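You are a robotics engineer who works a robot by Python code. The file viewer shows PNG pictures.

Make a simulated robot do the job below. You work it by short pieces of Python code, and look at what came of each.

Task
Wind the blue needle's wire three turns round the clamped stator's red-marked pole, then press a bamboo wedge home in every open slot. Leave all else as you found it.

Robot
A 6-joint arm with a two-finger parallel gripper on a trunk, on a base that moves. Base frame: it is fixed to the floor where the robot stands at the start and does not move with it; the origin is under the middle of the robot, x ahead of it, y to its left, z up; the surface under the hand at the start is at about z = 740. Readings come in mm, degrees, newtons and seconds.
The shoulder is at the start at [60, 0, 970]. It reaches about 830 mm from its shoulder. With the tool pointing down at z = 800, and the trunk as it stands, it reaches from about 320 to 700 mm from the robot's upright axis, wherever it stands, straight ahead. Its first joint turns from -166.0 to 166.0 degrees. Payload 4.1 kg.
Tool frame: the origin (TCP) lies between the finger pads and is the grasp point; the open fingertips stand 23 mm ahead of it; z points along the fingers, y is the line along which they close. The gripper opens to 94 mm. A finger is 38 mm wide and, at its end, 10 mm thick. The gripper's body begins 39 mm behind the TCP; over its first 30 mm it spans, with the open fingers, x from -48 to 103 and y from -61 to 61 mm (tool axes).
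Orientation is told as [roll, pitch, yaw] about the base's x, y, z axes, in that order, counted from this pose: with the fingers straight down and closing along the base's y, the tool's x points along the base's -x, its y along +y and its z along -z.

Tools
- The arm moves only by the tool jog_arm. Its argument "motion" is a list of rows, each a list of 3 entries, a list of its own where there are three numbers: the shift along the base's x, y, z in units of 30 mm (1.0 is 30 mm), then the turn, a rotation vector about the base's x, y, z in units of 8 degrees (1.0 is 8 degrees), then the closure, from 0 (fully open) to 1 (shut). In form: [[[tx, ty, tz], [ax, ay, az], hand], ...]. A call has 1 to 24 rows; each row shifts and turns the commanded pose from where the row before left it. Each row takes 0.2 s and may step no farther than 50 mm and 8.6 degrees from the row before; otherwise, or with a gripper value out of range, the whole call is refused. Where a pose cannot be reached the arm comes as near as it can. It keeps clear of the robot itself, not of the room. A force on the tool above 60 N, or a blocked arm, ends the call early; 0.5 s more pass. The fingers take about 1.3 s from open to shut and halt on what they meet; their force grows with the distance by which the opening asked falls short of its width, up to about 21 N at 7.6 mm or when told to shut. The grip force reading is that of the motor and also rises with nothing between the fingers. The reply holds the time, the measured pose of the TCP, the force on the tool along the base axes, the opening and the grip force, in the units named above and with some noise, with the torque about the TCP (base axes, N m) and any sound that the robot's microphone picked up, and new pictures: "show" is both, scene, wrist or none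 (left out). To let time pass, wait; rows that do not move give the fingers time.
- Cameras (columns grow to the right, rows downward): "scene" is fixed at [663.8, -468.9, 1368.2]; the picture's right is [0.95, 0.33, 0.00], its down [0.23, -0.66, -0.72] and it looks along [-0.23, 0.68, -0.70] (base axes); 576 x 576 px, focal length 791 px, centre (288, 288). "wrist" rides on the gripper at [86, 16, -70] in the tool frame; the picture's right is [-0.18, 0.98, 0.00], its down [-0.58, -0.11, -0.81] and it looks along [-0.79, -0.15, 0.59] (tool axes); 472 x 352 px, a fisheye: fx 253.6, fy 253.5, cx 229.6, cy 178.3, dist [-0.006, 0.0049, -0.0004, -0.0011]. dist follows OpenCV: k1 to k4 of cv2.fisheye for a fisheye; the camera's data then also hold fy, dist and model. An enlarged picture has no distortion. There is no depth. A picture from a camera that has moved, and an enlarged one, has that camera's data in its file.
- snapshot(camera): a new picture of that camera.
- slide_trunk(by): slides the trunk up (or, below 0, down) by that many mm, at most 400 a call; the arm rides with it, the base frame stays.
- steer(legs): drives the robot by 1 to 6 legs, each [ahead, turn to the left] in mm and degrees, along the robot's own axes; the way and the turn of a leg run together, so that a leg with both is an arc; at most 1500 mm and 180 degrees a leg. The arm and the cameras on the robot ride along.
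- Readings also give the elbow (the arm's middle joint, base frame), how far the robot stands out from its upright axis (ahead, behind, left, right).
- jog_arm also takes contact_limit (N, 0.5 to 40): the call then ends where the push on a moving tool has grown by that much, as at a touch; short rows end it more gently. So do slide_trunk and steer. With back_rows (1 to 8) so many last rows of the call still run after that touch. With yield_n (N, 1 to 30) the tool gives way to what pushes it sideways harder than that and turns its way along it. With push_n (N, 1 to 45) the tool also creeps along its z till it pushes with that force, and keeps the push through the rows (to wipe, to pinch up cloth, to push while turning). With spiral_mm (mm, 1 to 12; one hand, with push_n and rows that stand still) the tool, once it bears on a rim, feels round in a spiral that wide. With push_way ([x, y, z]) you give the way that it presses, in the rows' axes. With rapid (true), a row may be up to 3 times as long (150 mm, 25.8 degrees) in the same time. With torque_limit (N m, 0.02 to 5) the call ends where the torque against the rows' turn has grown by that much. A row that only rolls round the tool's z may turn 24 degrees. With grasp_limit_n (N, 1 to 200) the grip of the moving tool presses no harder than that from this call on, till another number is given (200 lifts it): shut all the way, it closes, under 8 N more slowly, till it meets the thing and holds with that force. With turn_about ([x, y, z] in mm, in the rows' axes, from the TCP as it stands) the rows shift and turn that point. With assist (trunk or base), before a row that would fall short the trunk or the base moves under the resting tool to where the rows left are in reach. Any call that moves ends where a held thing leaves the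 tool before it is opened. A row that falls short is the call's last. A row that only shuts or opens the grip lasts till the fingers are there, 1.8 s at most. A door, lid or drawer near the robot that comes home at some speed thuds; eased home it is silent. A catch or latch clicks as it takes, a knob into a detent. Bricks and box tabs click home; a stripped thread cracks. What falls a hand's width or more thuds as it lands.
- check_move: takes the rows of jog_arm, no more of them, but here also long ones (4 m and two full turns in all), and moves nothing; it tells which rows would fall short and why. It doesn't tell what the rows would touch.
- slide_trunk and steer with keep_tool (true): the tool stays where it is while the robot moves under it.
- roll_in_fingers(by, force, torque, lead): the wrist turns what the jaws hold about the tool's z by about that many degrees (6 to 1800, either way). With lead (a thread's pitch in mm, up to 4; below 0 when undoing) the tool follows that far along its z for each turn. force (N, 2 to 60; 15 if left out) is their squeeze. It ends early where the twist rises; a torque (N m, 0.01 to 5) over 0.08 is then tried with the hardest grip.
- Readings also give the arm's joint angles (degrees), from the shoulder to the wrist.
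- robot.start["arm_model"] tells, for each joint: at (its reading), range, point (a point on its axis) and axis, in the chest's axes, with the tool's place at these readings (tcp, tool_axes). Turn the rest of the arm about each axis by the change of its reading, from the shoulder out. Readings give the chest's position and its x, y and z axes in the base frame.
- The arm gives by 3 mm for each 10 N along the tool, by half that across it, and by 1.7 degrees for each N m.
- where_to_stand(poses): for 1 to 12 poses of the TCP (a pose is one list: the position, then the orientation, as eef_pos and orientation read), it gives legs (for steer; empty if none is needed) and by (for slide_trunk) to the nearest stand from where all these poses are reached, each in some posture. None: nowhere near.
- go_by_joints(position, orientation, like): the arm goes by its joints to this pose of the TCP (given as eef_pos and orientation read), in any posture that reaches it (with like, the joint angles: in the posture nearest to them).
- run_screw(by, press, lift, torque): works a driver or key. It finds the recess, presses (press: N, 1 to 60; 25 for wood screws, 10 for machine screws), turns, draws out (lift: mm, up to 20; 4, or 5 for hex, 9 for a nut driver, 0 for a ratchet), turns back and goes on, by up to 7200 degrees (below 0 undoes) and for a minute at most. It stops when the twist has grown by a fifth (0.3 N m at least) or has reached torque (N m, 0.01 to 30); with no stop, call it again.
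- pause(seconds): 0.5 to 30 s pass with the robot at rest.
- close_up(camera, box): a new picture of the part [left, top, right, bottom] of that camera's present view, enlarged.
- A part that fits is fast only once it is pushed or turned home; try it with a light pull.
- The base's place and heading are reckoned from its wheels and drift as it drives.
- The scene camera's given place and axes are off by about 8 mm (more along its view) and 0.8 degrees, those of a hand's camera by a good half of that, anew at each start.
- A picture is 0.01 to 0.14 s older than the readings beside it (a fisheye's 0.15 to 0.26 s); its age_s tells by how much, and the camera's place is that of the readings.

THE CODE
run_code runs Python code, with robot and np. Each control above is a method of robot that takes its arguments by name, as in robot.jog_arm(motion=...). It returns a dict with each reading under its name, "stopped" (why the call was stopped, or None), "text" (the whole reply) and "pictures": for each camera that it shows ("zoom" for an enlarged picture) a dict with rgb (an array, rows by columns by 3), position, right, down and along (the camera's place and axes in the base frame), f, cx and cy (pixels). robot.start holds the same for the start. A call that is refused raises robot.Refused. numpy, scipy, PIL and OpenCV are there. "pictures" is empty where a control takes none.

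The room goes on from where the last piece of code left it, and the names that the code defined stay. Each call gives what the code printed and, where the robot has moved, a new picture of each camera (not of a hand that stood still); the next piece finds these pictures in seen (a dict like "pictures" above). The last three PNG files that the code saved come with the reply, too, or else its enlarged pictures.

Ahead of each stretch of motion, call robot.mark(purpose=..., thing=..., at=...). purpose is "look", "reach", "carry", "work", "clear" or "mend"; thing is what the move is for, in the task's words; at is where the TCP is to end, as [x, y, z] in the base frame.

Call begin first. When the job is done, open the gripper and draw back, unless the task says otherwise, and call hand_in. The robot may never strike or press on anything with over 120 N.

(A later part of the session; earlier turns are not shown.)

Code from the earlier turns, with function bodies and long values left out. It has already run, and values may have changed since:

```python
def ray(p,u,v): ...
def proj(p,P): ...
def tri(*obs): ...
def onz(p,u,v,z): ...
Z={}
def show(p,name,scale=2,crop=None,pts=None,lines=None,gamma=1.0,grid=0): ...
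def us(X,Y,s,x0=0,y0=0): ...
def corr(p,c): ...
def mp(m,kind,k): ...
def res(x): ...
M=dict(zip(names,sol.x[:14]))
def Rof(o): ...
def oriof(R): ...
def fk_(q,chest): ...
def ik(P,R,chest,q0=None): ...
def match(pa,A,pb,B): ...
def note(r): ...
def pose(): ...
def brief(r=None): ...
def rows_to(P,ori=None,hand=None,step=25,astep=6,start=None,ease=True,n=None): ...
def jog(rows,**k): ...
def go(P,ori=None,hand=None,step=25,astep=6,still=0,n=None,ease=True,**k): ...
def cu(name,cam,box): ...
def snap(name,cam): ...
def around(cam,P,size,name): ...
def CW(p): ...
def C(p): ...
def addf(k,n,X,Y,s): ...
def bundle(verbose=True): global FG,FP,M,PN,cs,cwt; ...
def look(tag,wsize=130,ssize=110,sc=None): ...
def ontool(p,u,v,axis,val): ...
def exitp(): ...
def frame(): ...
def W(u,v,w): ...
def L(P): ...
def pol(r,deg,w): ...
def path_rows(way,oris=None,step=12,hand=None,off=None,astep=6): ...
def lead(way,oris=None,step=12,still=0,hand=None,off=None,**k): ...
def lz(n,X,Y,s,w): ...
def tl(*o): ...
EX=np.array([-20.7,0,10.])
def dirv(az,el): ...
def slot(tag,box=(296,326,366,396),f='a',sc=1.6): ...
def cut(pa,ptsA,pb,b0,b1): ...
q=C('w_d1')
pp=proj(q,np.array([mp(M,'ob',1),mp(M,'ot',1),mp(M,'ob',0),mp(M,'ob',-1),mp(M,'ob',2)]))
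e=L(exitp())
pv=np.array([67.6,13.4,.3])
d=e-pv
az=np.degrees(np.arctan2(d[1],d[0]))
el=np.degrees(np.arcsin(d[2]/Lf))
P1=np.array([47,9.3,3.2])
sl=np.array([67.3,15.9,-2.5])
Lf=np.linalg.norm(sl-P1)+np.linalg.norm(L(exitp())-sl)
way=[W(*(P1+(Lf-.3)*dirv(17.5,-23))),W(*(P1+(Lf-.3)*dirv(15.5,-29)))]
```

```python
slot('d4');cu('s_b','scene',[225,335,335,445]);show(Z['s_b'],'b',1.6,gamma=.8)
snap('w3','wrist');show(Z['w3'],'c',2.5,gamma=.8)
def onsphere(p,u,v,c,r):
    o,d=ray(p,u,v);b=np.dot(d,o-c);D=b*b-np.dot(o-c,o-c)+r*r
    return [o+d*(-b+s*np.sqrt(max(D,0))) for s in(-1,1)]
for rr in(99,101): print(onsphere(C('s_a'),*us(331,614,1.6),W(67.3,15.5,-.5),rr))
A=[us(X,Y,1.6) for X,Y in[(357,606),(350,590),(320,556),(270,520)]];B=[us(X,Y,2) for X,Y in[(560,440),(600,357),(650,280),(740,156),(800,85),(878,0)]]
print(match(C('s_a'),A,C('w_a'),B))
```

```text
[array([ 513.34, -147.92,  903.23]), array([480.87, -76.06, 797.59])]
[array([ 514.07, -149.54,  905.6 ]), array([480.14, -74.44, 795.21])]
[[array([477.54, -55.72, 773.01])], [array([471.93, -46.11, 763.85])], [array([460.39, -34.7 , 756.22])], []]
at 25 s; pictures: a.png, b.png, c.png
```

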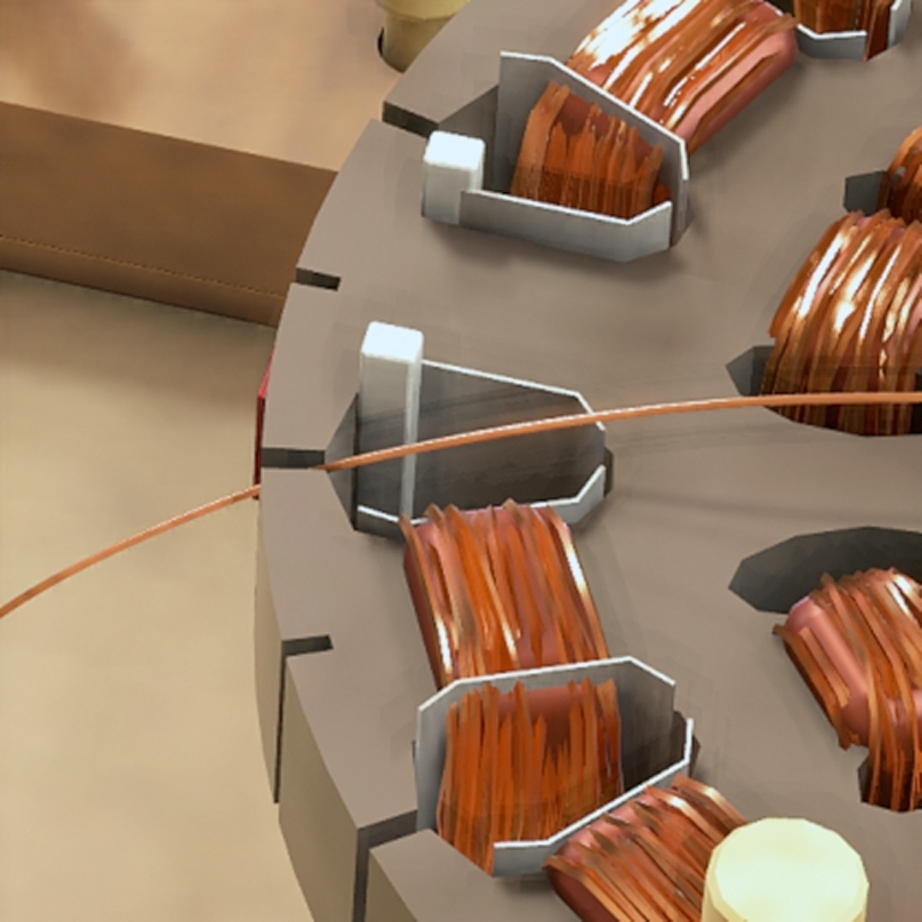

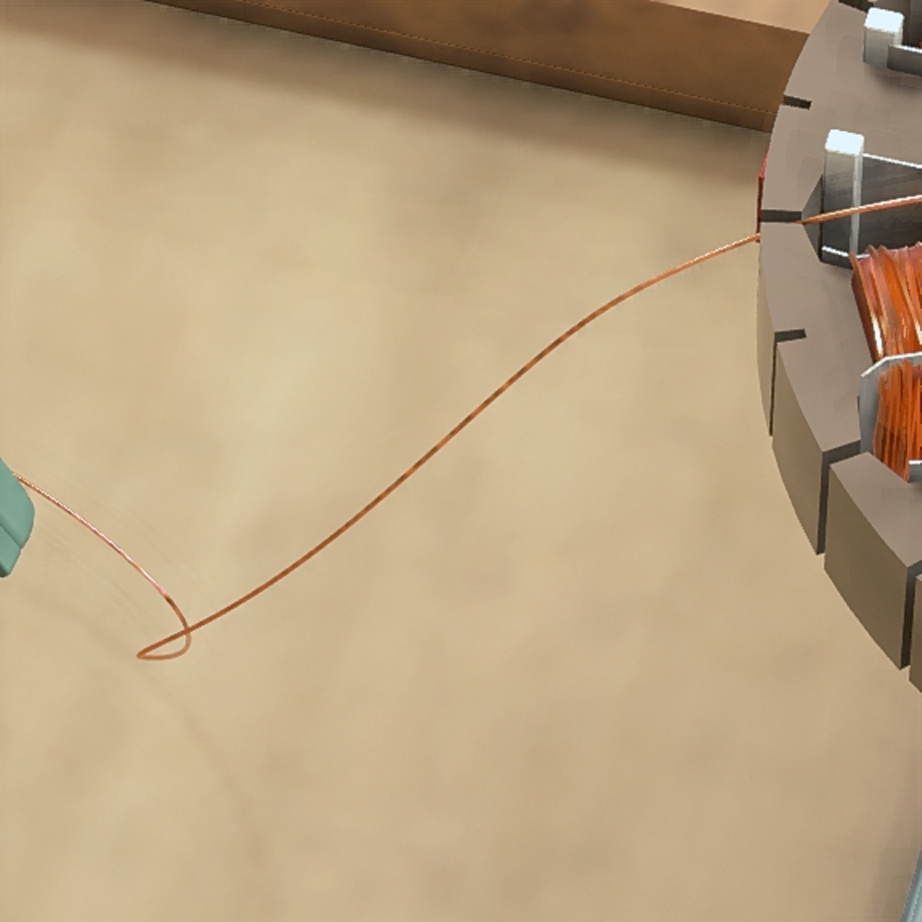

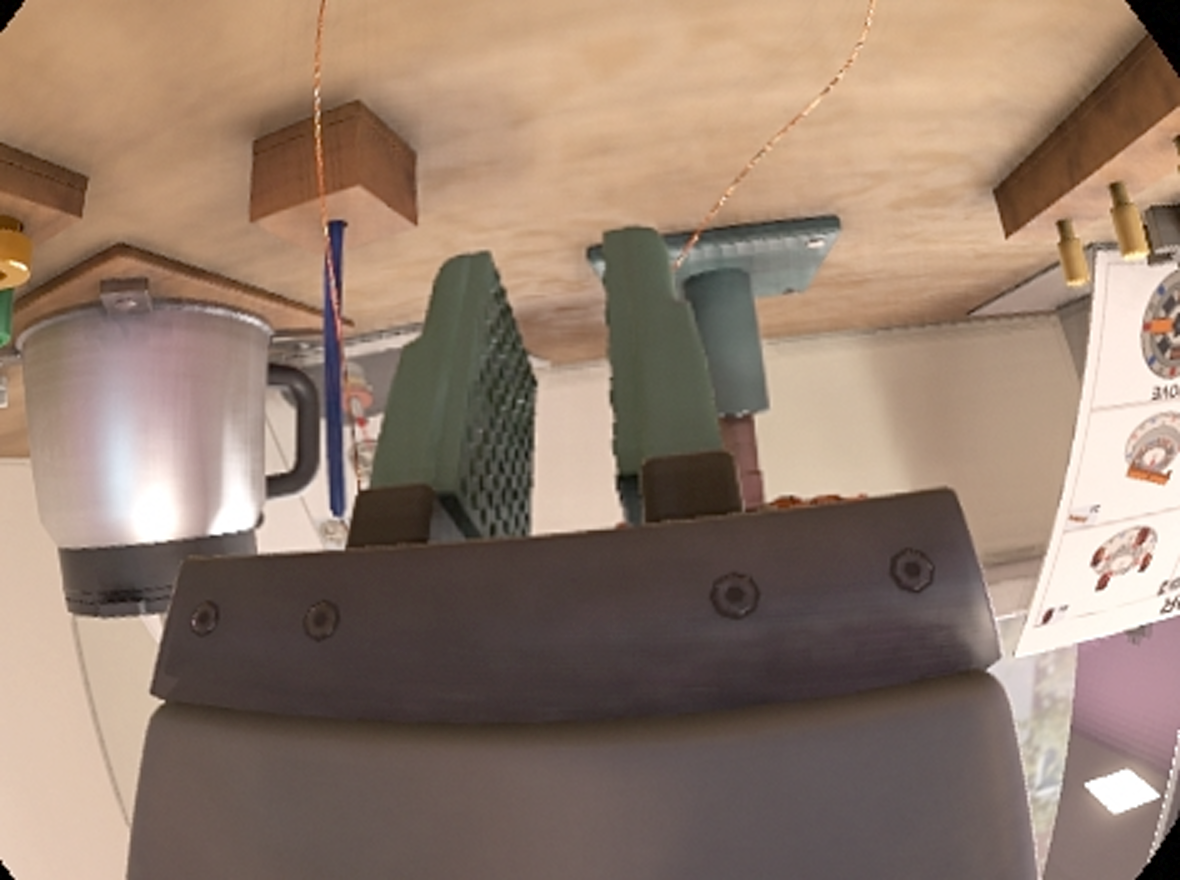

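```python
def onplane(p,u,v,p0,n):
    o,d=ray(p,u,v);return o+d*np.dot(p0-o,n)/np.dot(d,n)
K=np.array([480.5,-75.5,796.5]);Rm=W(67.3,15.5,-2);n=np.cross(K-Rm,[0,0,1])
pts=np.array([onplane(C('s_b'),*us(X,Y,1.6),Rm,n) for X,Y in[(758,238),(690,264),(620,299),(540,357),(460,427),(380,500),(300,564),(220,614),(139,656)]])
s=np.r_[0,np.cumsum(np.linalg.norm(np.diff(pts,axis=0),axis=1))];print(np.c_[pts,s])
G=np.array([np.interp(s[-1]-25,s,pts[:,i]) for i in range(3)]);print(G)
robot.mark(purpose='reach',thing="the blue needle's wire",at=list(map(float,G-Rof([0,-35,0])@EX)))
lead([[466,G[1]-2,815],G],oris=[[0,-35,0]]*2,step=10,hand=0.7,still=1)
cu('s_b','scene',[215,325,335,445]);show(Z['s_b'],'a',1.6,gamma=.8,pts=proj(C('s_b'),exitp()))
cu('w_a','wrist',[150,70,310,230]);show(Z['w_a'],'b',2,gamma=.8,pts=proj(C('w_a'),exitp()))
```

```text
[[541.88 -58.05 870.55   0.  ]
 [535.52 -59.86 866.05   8.  ]
 [528.92 -61.73 860.09  17.09]
 [521.29 -63.9  850.33  29.66]
 [513.5  -66.12 838.41  44.07]
 [505.5  -68.39 825.68  59.28]
 [497.3  -70.72 814.14  73.63]
 [488.96 -73.09 804.76  86.4 ]
 [480.4  -75.53 796.61  98.47]]
[497.39 -70.7  814.26]
t 26.3 pos [474.9, -68.2, 809.9] ori [0.3, -35.1, -0.2] F [0.4, 0.6, -0.3] w 27.9 g 0.1 q [12.7, -7.7, 0.0, 119.6, 13.1, 34.4, -21.1] stop None
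exit local [112.31  22.8  -60.2 ] base [497.59 -68.23 813.62]
at 26 s; pictures: scene, wrist, a.png, b.png
```

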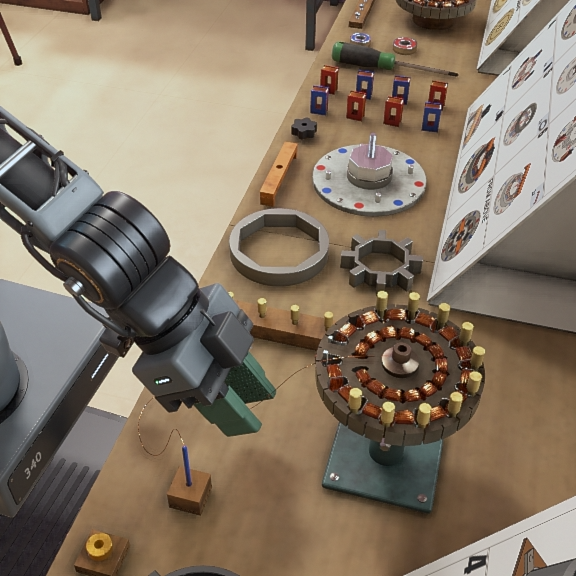

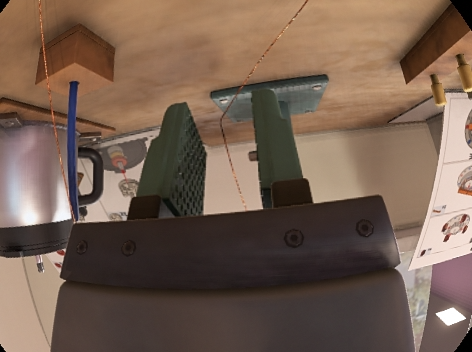

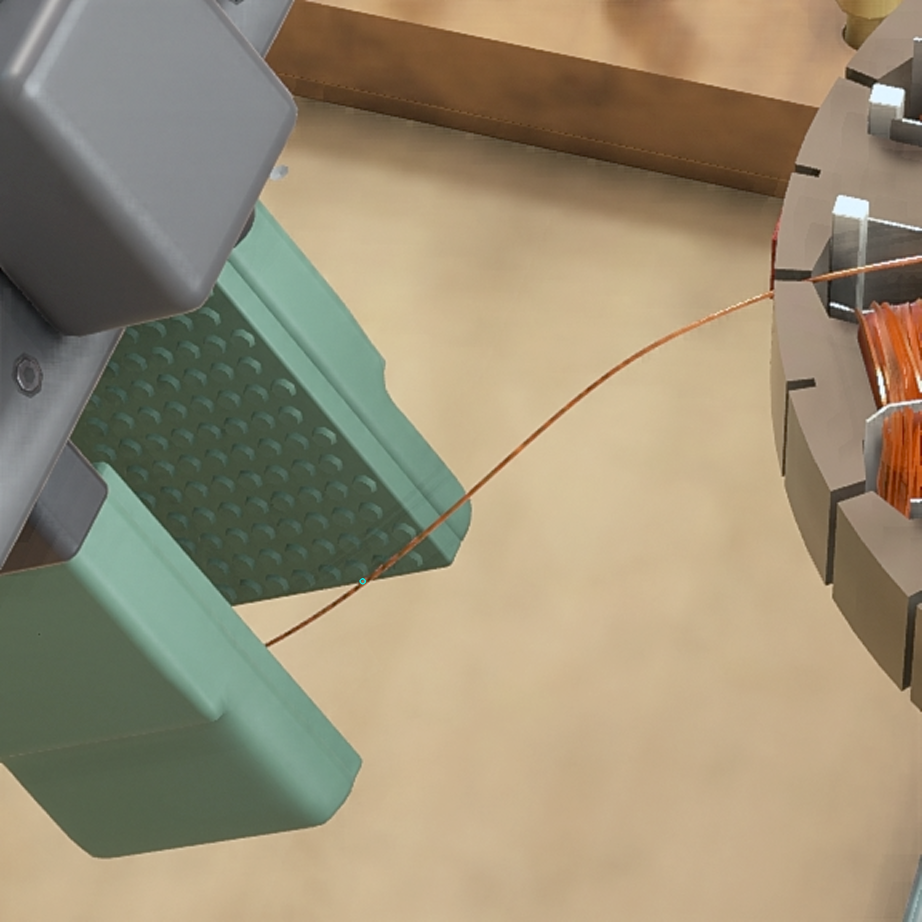

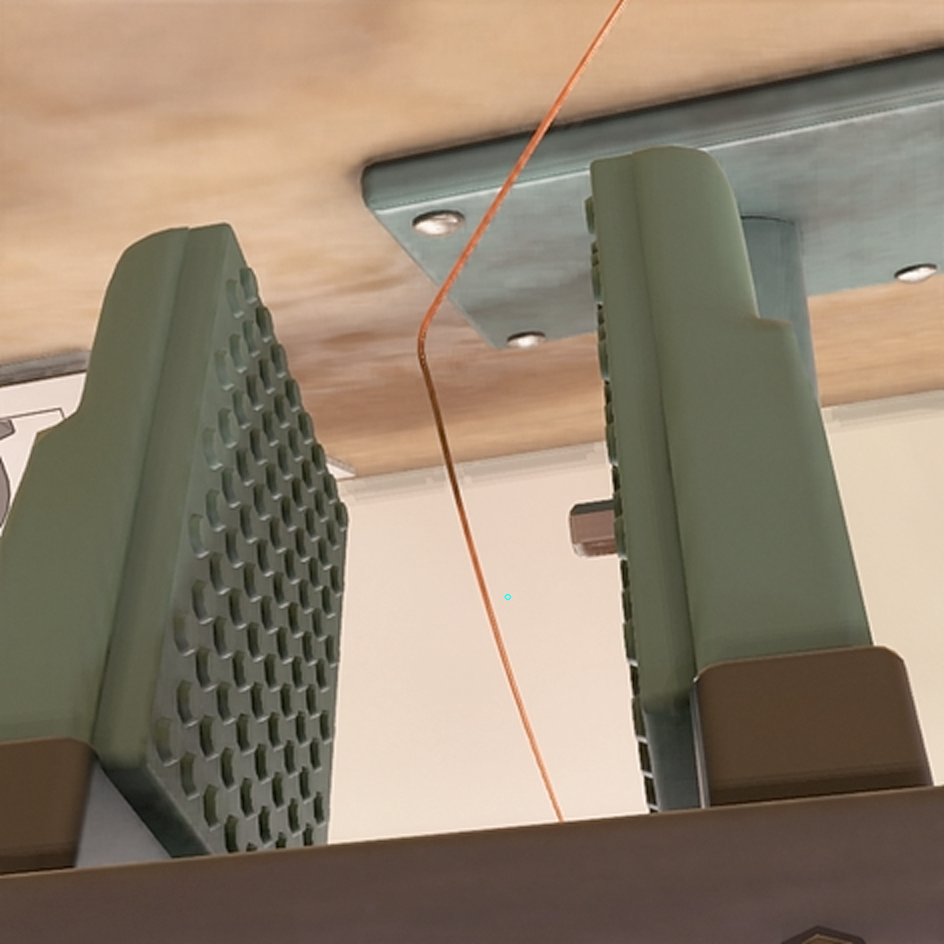

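```python
jog([[[0,0,0],[0,0,0],1.0]]);brief()
robot.mark(purpose='work',thing="the blue needle's wire",at=list(map(float,W(*(P1+97*dirv(14,-45)))-Rof([0,-35,0])@EX)))
lead([W(*(P1+99*dirv(14,-45)))],step=2,contact_limit=3,still=2)
r=note(robot.pause(seconds=0.6));brief();print(np.linalg.norm(L(exitp())-P1))
cu('s_b','scene',[235,320,365,450]);show(Z['s_b'],'a',1.6,gamma=.8,pts=proj(C('s_b'),exitp()))
```

```text
t 27.5 pos [473.5, -70.1, 810.4] ori [0.2, -35.2, -0.1] F [1.0, 0.1, 0.1] w 0.0 g 17.9 q [12.7, -7.8, 0.0, 119.6, 13.2, 34.4, -21.2] stop None
t 29.4 pos [472.8, -73.8, 803.9] ori [0.1, -35.2, -0.1] F [1.7, -0.7, 3.2] w 0.0 g 17.1 q [13.2, -7.5, 0.0, 120.4, 14.1, 33.4, -22.5] stop None
exit local [114.78  28.24 -66.16] base [495.48 -73.82 807.66]
t 30.5 pos [472.7, -73.8, 803.9] ori [0.1, -35.2, -0.1] F [1.2, 0.8, 1.8] w 0.0 g 16.8 q [13.2, -7.5, 0.0, 120.4, 14.1, 33.4, -22.5] stop None
98.87826928610711
at 31 s; pictures: scene, wrist, a.png
```

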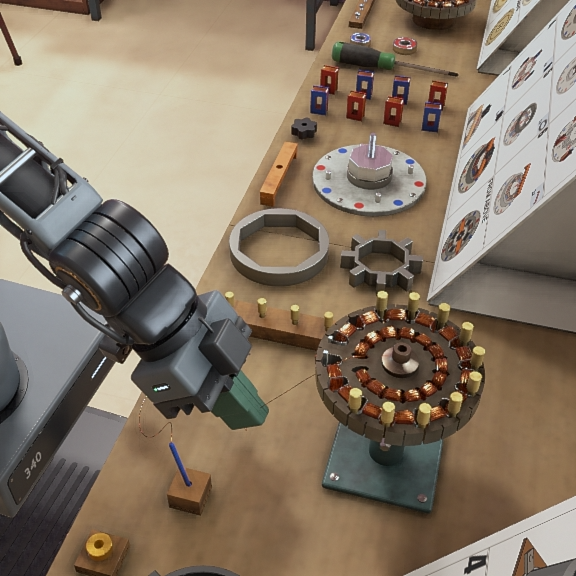

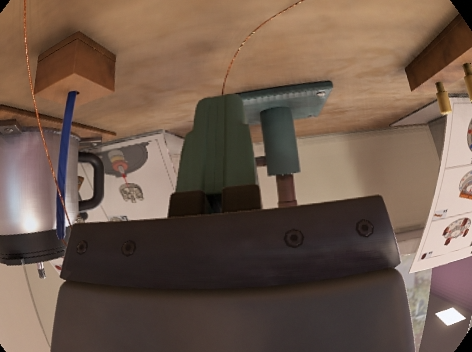

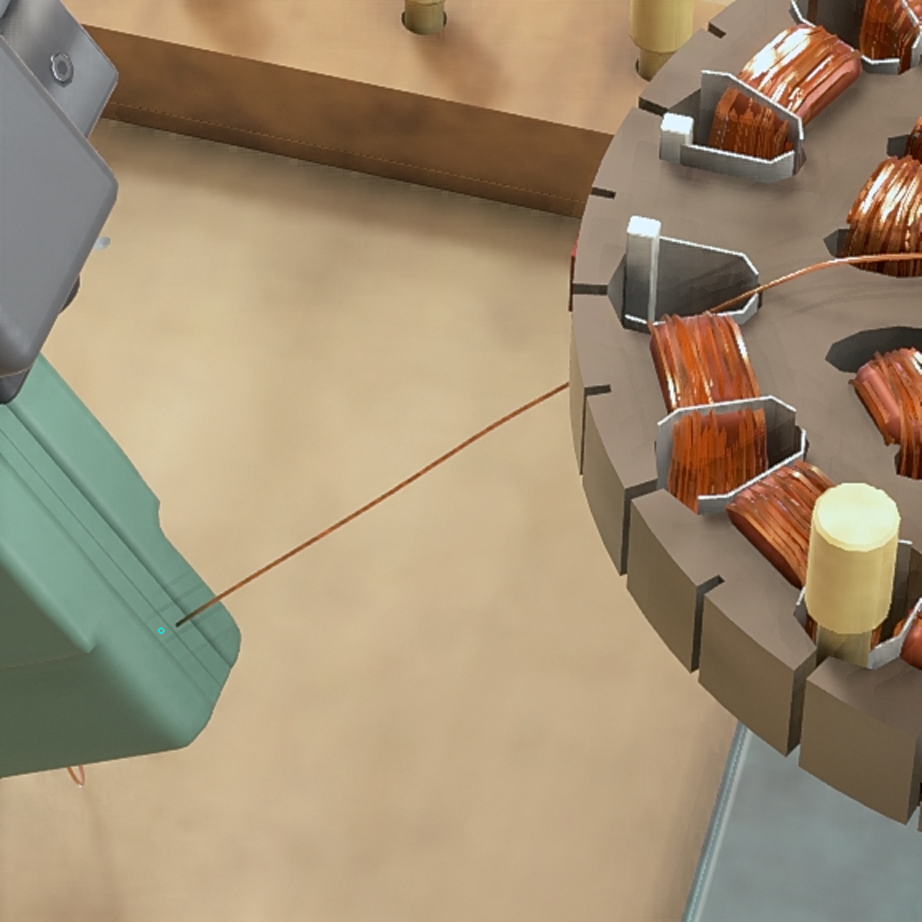

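```python
cu('s_n','scene',[120,390,250,520]);show(Z['s_n'],'c',1.4,gamma=.8)
P1=np.array([46,10,.3]);Lf=np.linalg.norm(L(exitp())-P1);print(Lf)
way=[W(*(P1+Lf*dirv(14,-52))),W(*(P1+(Lf-.3)*dirv(13,-62))),W(*(P1+(Lf-.6)*dirv(6,-72)))]
robot.mark(purpose='work',thing="the blue needle's wire",at=list(map(float,way[-1]-Rof([0,-35,0])@EX)))
lead(way,oris=[[0,-35,0]]*3,step=5,contact_limit=6,still=3)
cu('s_b','scene',[255,320,385,450]);show(Z['s_b'],'a',1.6,gamma=.8,pts=proj(C('s_b'),exitp()))
cu('s_n2','scene',[120,390,250,520]);show(Z['s_n2'],'b',1.4,gamma=.8)
```

```text
97.43584038291915
t 38.8 pos [510.6, -55.0, 778.0] ori [0.2, -35.3, -0.1] F [0.3, 0.6, 1.7] w 0.0 g 17.5 q [8.9, 0.0, 0.0, 117.1, 11.1, 28.4, -16.8] stop None
exit local [ 75.83  11.93 -92.02] base [533.27 -55.   781.8 ]
at 39 s; pictures: scene, wrist, c.png, a.png, b.png
```

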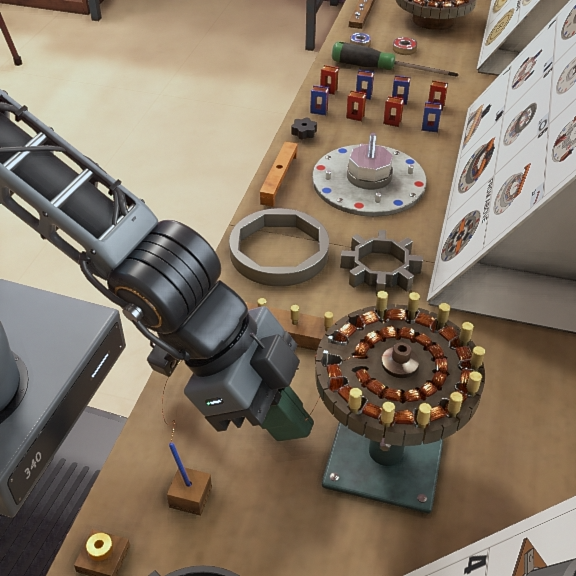

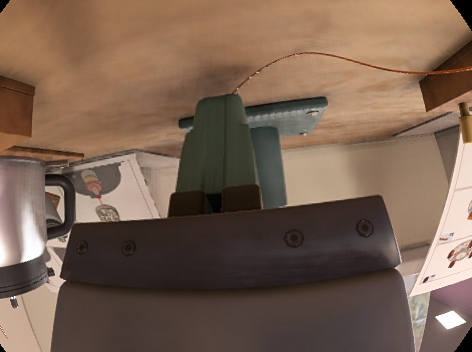

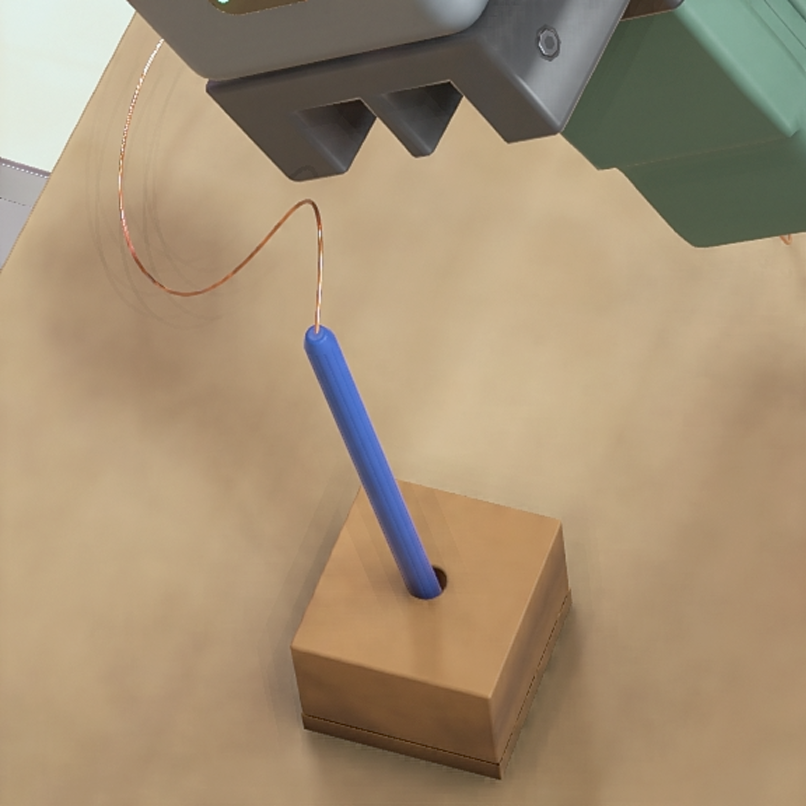

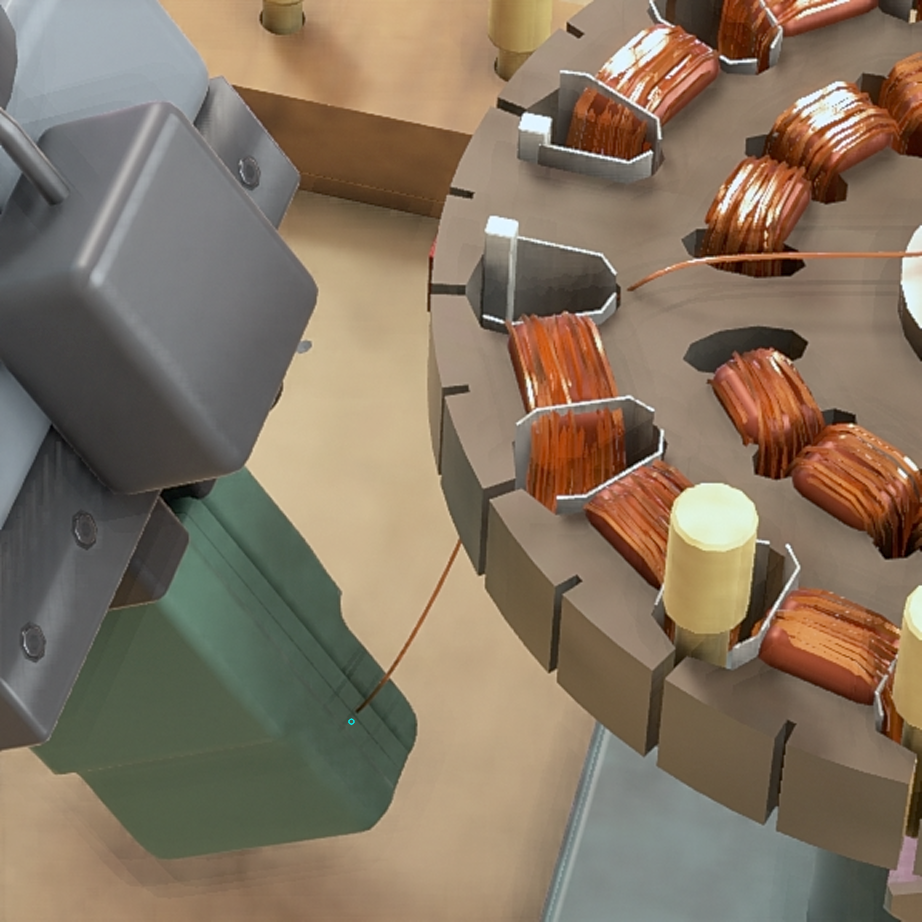

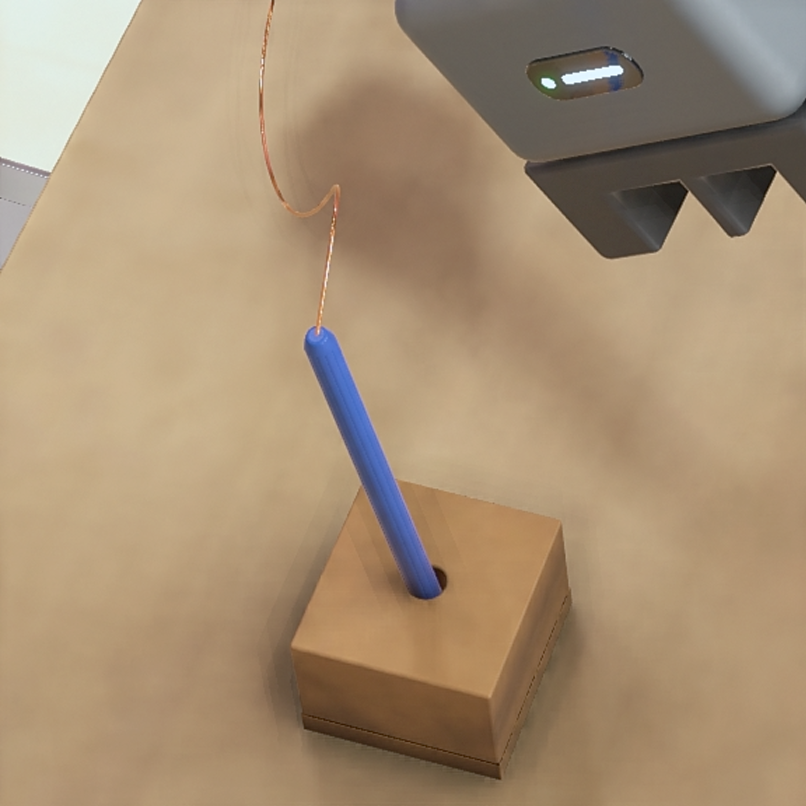

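```python
Q1=np.array([51,7.3,-16.3]);Lf=79.3
nrm=lambda v:np.array(v,float)/np.linalg.norm(v)
ds=[(22,-4,-76),(15,-22,-75),(9,-42,-67),(4,-60,-52),(1,-73,-31),(0,-78,-14)]
way=[W(*(Q1+Lf*nrm(d))) for d in ds]
oris=[[0,-35,0],[0,-38,0],[0,-43,0],[0,-45,0],[0,-45,0],[0,-45,0]]
robot.mark(purpose='work',thing="the blue needle's wire",at=list(map(float,way[-1]-Rof(oris[-1])@EX)))
lead(way,oris=oris,step=6,contact_limit=5,still=3)
cu('s_b','scene',[255,270,405,420]);show(Z['s_b'],'a',1.6,gamma=.8,pts=proj(C('s_b'),exitp()))
around('wrist',W(58,0,-18),100,'w_a');show(Z['w_a'],'b',2,gamma=.7)
```

```text
t 44.6 pos [532.1, 28.2, 835.2] ori [0.4, -44.6, -0.4] F [0.4, -1.1, -0.3] w 0.0 g 17.4 q [-4.9, -2.8, 0.0, 113.4, -8.1, 25.2, 11.1] stop None
exit local [ 49.87 -69.67 -31.21] base [553.86  28.12 842.61]
at 45 s; pictures: scene, wrist, a.png, b.png
```

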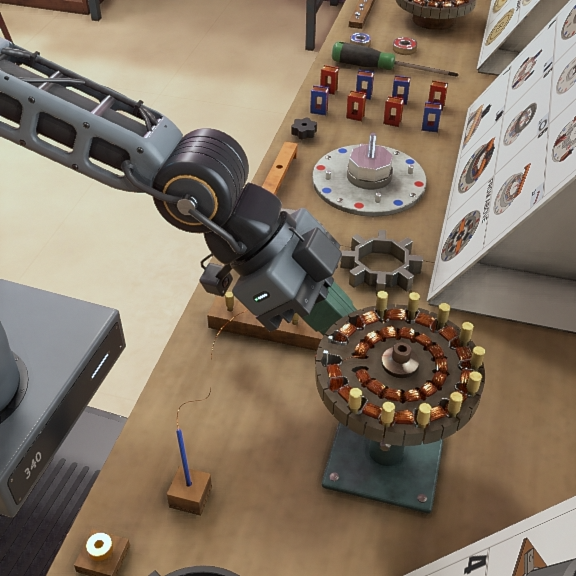

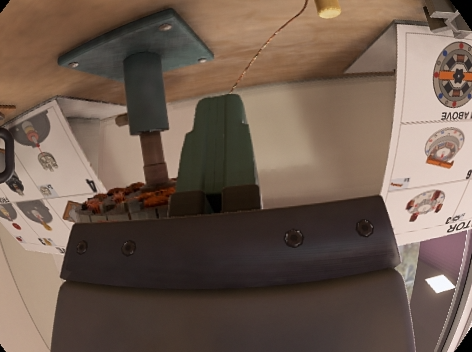

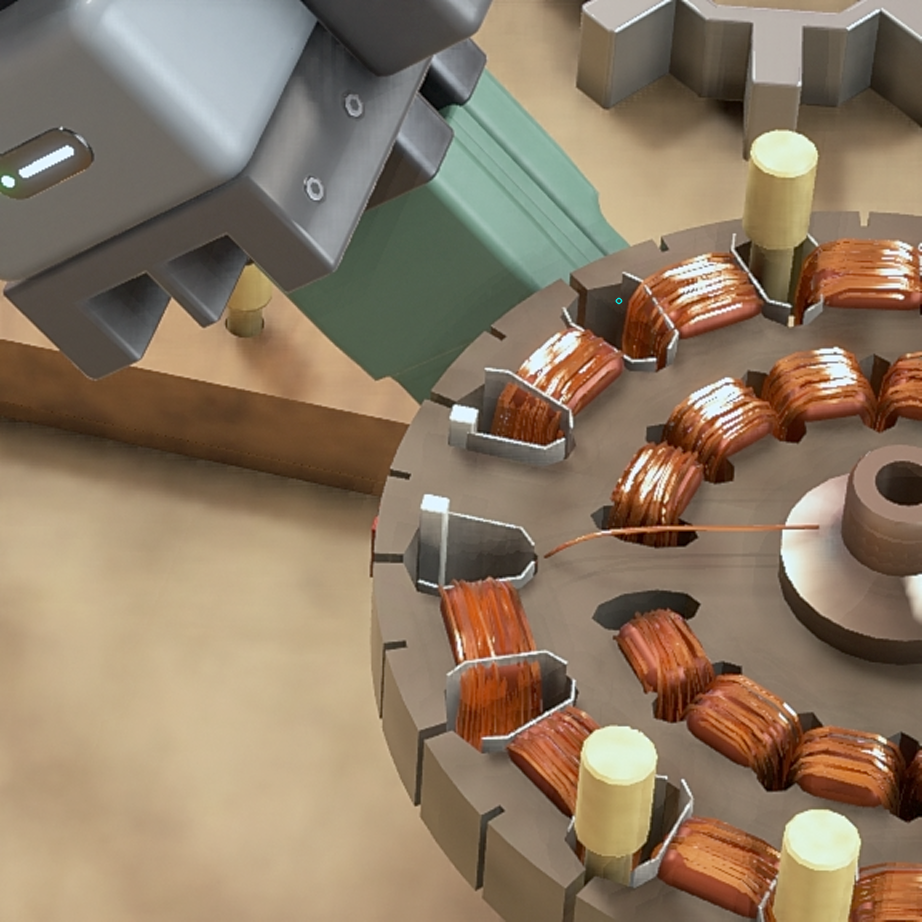

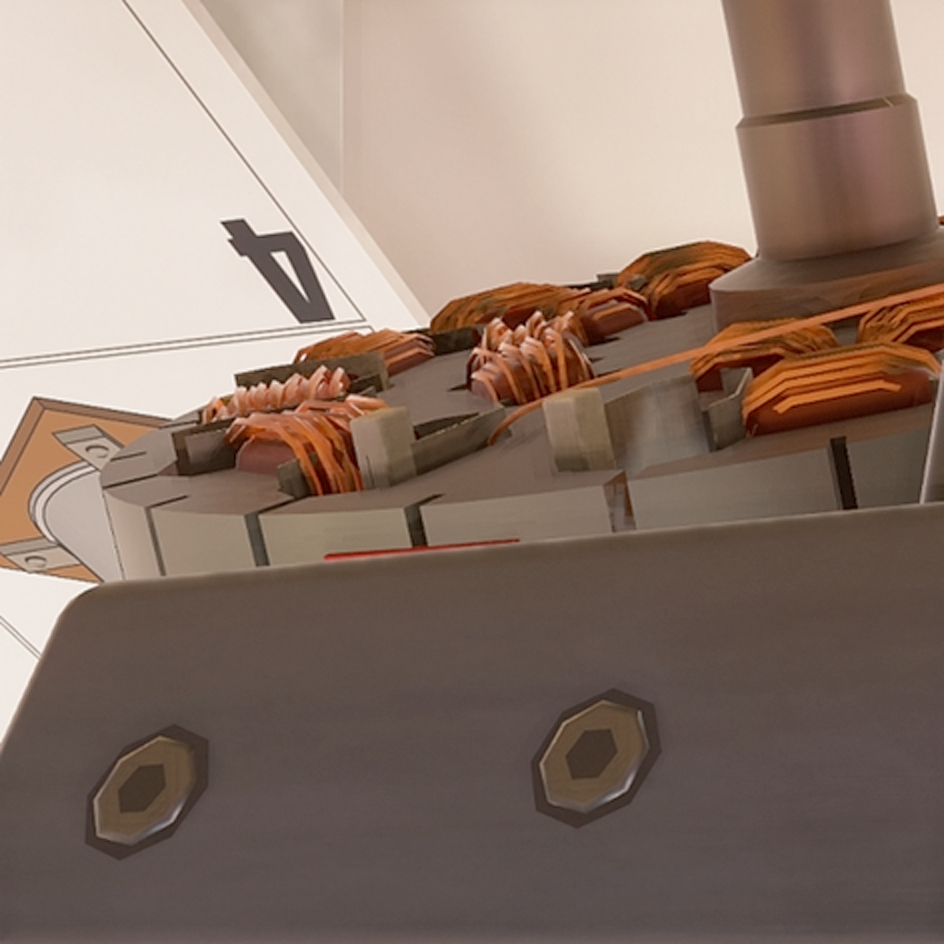

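```python
Q2=np.array([58.8,-9.9,-18.5]);Lf=60.8
way=[W(*(Q2+Lf*dirv(a,e))) for a,e in[(-97,-4),(-85,-1),(-70,-1),(-55,-1),(-45,-1)]]
robot.mark(purpose='work',thing="the blue needle's wire",at=list(map(float,way[-1]-Rof([0,-45,0])@EX)))
lead(way,oris=[[0,-45,0]]*5,step=6,contact_limit=5,still=3)
cu('s_b','scene',[255,290,385,420]);show(Z['s_b'],'a',1.6,gamma=.8,pts=proj(C('s_b'),exitp()))
around('wrist',W(60,-5,-16),90,'w_a');show(Z['w_a'],'b',2,gamma=.7)
```

```text
t 48.1 pos [481.6, 9.9, 847.1] ori [-0.4, -44.7, -0.1] F [1.9, -1.7, 0.5] w 0.0 g 16.3 q [-2.0, -12.9, 0.0, 121.4, -3.8, 26.9, 4.8] stop None
exit local [101.47 -54.68 -19.27] base [503.35   9.79 854.55]
at 48 s; pictures: scene, wrist, a.png, b.png
```

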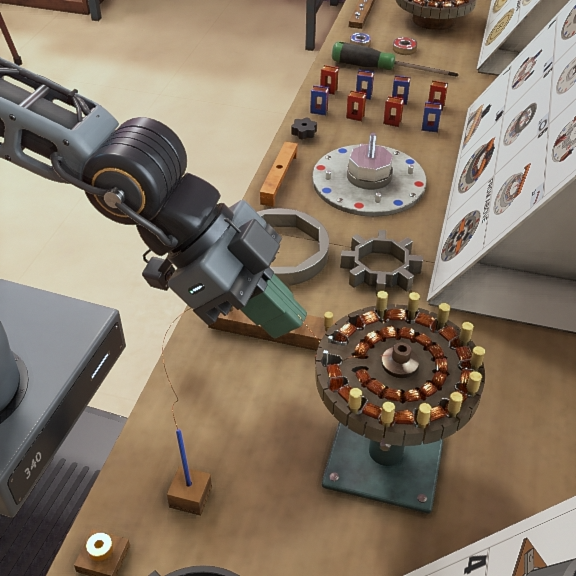

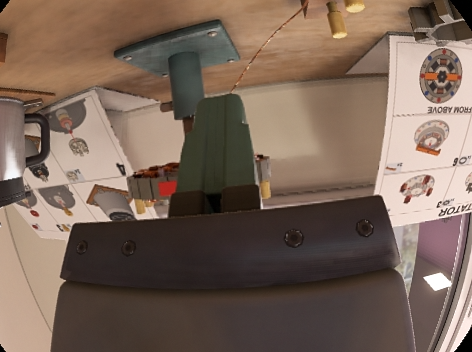

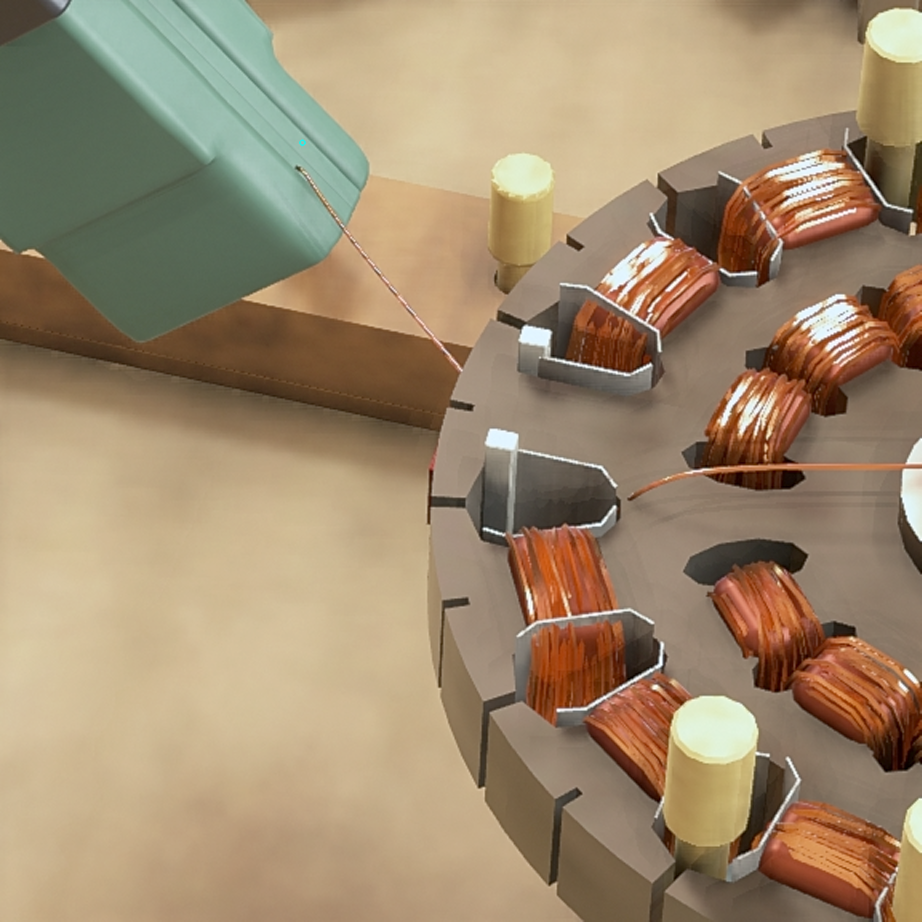

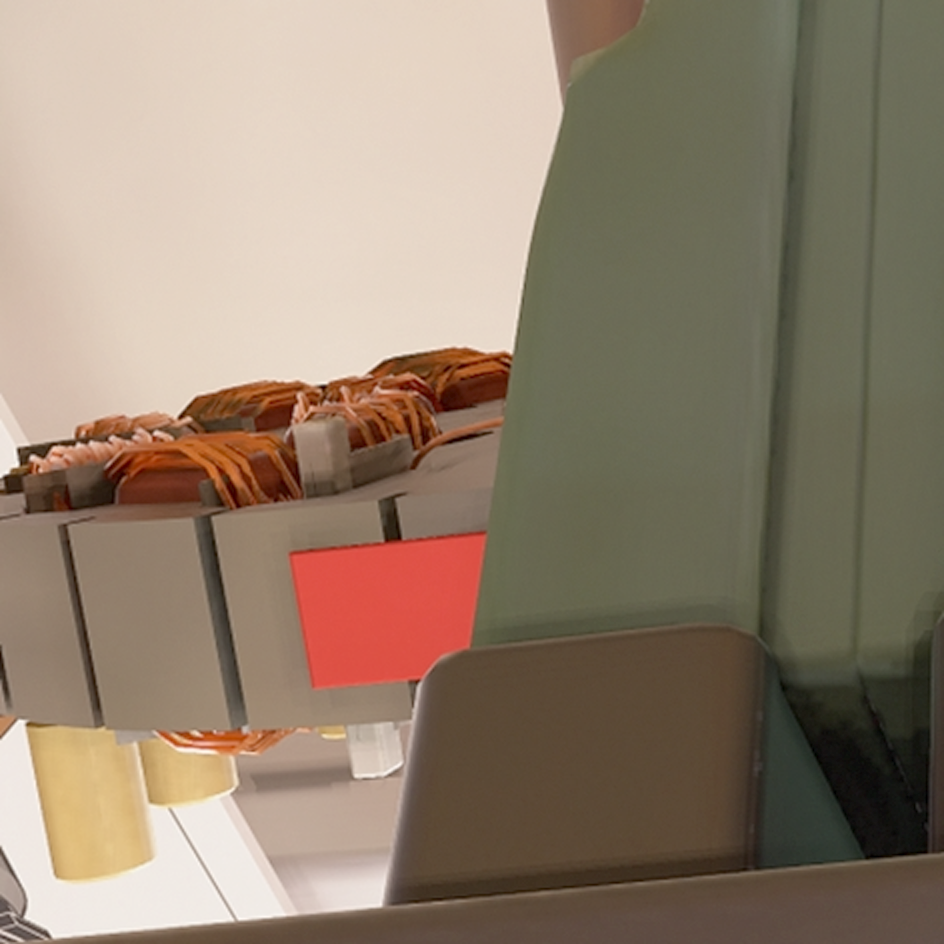

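```python
a=lz('s_b',299,167,1.6,-19.3);b=lz('s_b',380,272,1.6,-19);c=lz('s_b',461,370,1.6,-19);print(a,b,c)
d=(c-b)/np.linalg.norm(c-b);print([c+d*(v-c[1])/d[1] for v in(-15.4,-9.9,7.3)])
print(ontool('s_b',*us(299,167,1.6),0,-19),ontool('s_b',*us(343,203,1.6),0,-19))
```

```text
[100.67 -50.35 -19.3 ] [ 86.06 -35.24 -19.  ] [ 72.32 -22.06 -19.  ]
[array([ 65.37, -15.4 , -19.  ]), array([ 59.63,  -9.9 , -19.  ]), array([ 41.69,   7.3 , -19.  ])]
[-19.    -1.81  12.14] [-19.    -0.64  20.27]
at 48 s; pictures: none, as the robot has not moved
```

```python
e=L(exitp());Lf=np.linalg.norm(e-Q2);R2=np.array([67.3,-16,-16.3]);L2=Lf-np.linalg.norm(R2-Q2);print(Lf,L2)
way=[W(*(Q2+Lf*dirv(-42,12))),W(*(R2+L2*dirv(-34,24))),W(*(R2+L2*dirv(-22,32))),W(*(R2+(L2+.3)*dirv(-13,40)))]
robot.mark(purpose='work',thing="the blue needle's wire",at=list(map(float,way[-1]-Rof([0,-45,0])@EX)))
lead(way,oris=[[0,-45,0]]*4,step=5,contact_limit=5,still=3)
cu('s_b','scene',[265,290,365,390]);show(Z['s_b'],'a',1.6,gamma=.8,pts=proj(C('s_b'),exitp()))
around('wrist',W(60,-5,-10),90,'w_a');show(Z['w_a'],'b',2,gamma=.7)
```

```text
61.85903522041691 51.16791741169363
t 51.1 pos [478.0, -20.9, 882.8] ori [-0.1, -45.1, 0.4] F [0.5, -0.1, -0.5] w 0.0 g 17.0 q [4.0, -14.5, 0.0, 116.8, 5.6, 32.7, -7.8] stop None
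exit local [107.11 -24.43  16.58] base [499.69 -20.77 890.4 ]
at 51 s; pictures: scene, wrist, a.png, b.png
```

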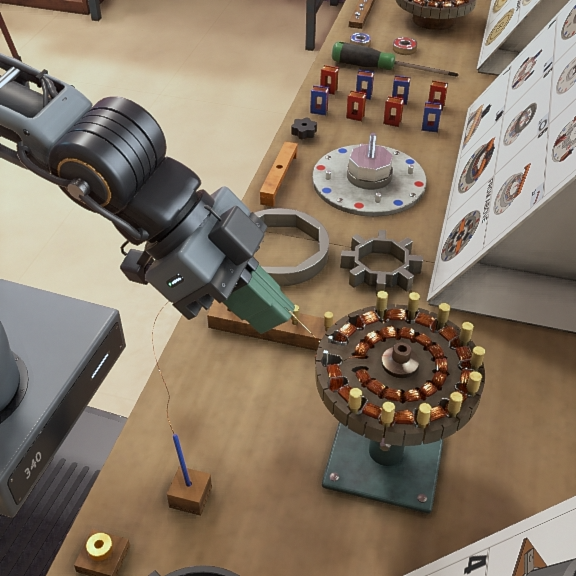

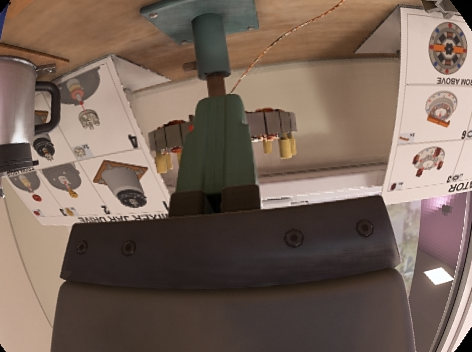

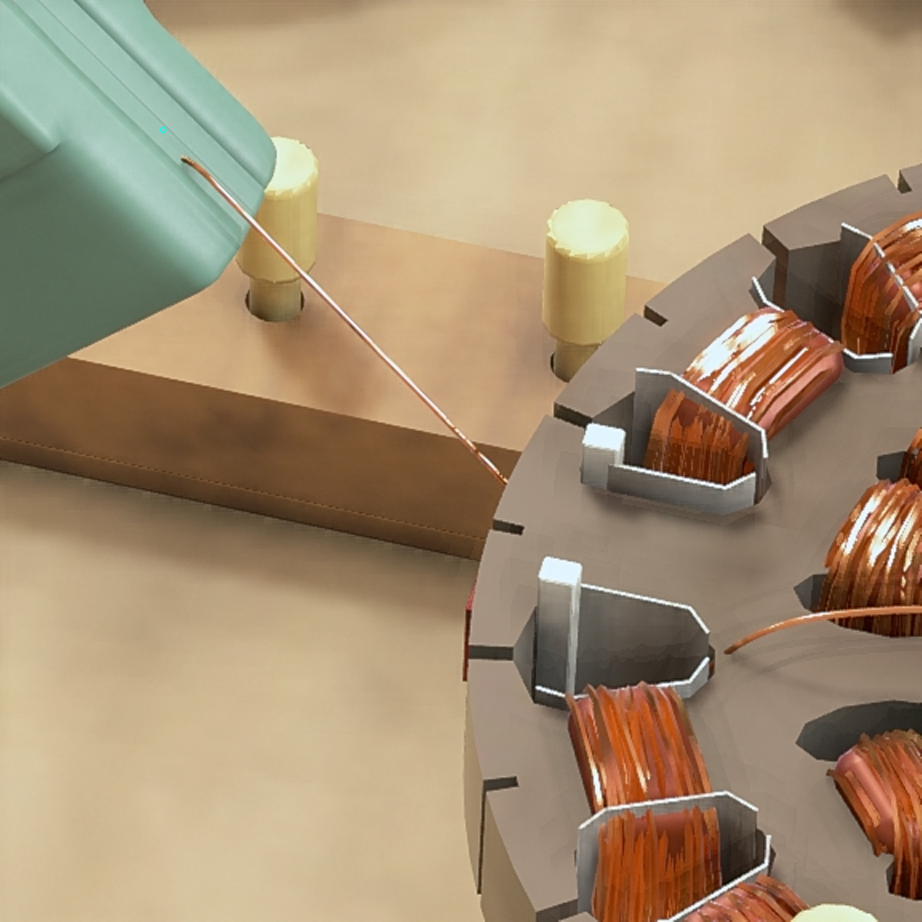

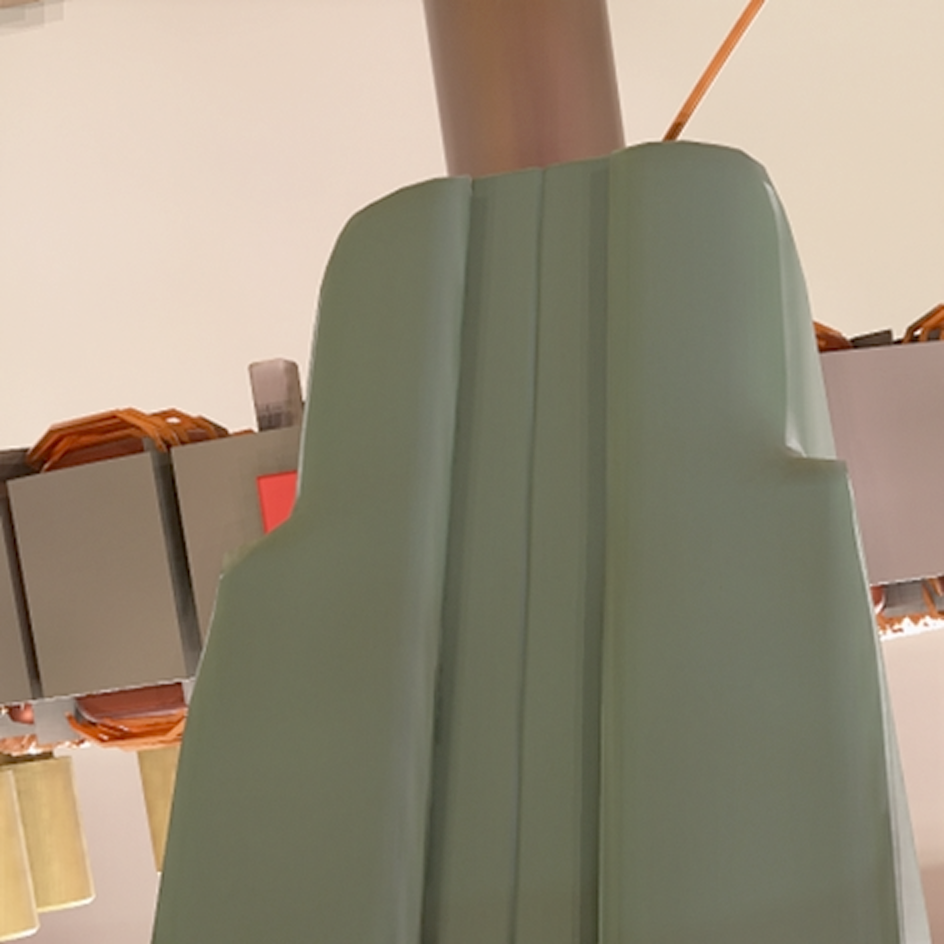

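```python
def overlay(n,f='a',sc=1.6,extra=()):
    q=C(n);Ls=[]
    for sg in(1,-1):
        Ls.append((proj(q,np.array([W(67.2,15.35*sg,0),W(67.2,15.35*sg,-16),W(63.4,14.5*sg,-16),W(63.4,14.5*sg,0)])),(0,255,0)))
        Ls.append((proj(q,np.array([W(59,9.7*sg,5.3),W(59,9.7*sg,-21.5)])),(0,255,255)))
    Ls.append((proj(q,np.array([pol(68.9,a,-16) for a in range(-40,41,4)])),(255,255,0)))
    for e in extra:Ls.append((proj(q,np.array(e)),(255,0,255)))
    show(Z[n],f,sc,gamma=.8,lines=Ls)
ex=pose()[0]+pose()[1]@[-20.7,0,15]
overlay('s_b',extra=[[ex,W(*Q2)]])
q=C('s_b');o,d0=ray(q,*us(350,322,1.6));_,d1=ray(q,*us(504,482,1.6));n=np.cross(d0,d1)
p0=W(67.2,-15.35,0);print('w at slit',-np.dot(p0-o,n)/n[2])
```

```text
w at slit -16.15240719372311
at 51 s; pictures: a.png
```

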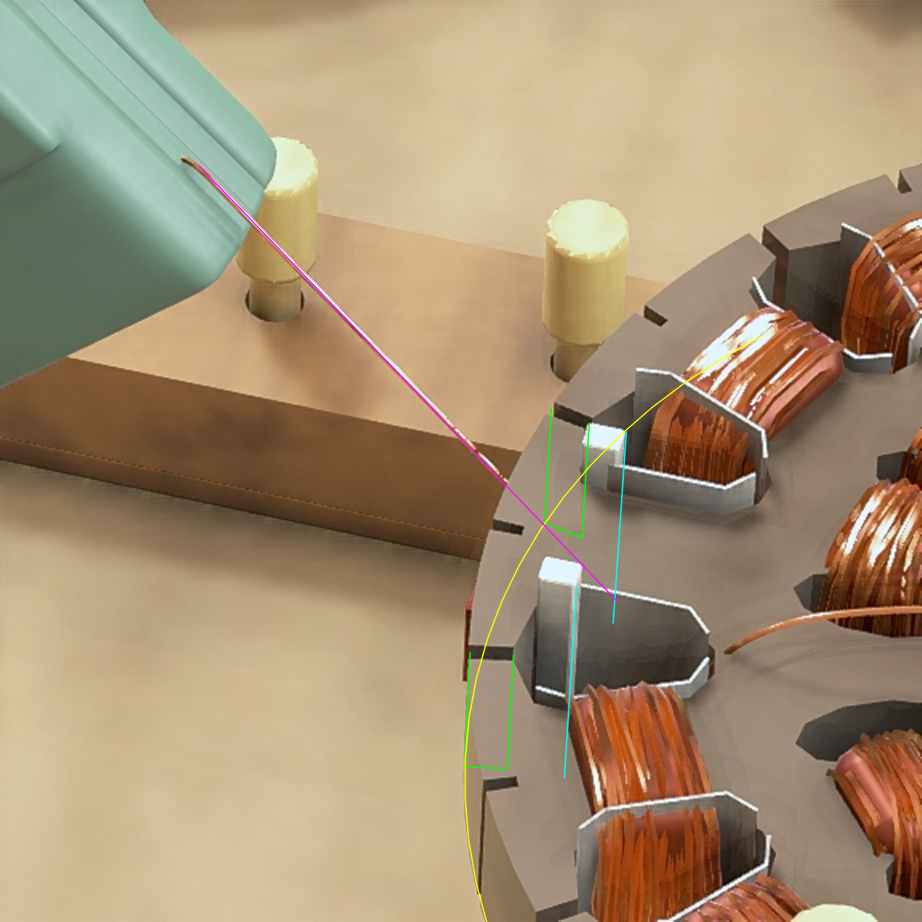

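```python
EX=np.array([-20.7,0,15.])
R2=np.array([67.2,-15.35,-16.3]);e=L(exitp());L2=np.linalg.norm(e-R2);print(e,L2)
way=[W(*(R2+(L2+2.5)*dirv(-13,44))),W(*(R2+(L2+4)*dirv(-13,55)))]
robot.mark(purpose='work',thing="the blue needle's wire",at=list(map(float,way[-1]-Rof([0,-45,0])@EX)))
lead(way,oris=[[0,-45,0]]*2,step=3,contact_limit=4.5,still=3)
cu('s_b','scene',[265,285,365,385]);overlay('s_b',extra=[[exitp(),W(*R2)]]);show(Z['s_b'],'b',1.6,gamma=.8)
```

```text
[103.57 -24.21  13.05] 47.570224439571476
t 53.3 pos [487.2, -22.3, 894.1] ori [-0.1, -45.1, 0.4] F [1.0, 0.5, -2.2] w 0.0 g 17.4 q [4.3, -13.1, 0.0, 113.4, 5.7, 34.8, -8.0] stop None
exit local [ 94.48 -22.21  24.35] base [512.44 -22.15 898.17]
at 53 s; pictures: scene, wrist, a.png, b.png
```

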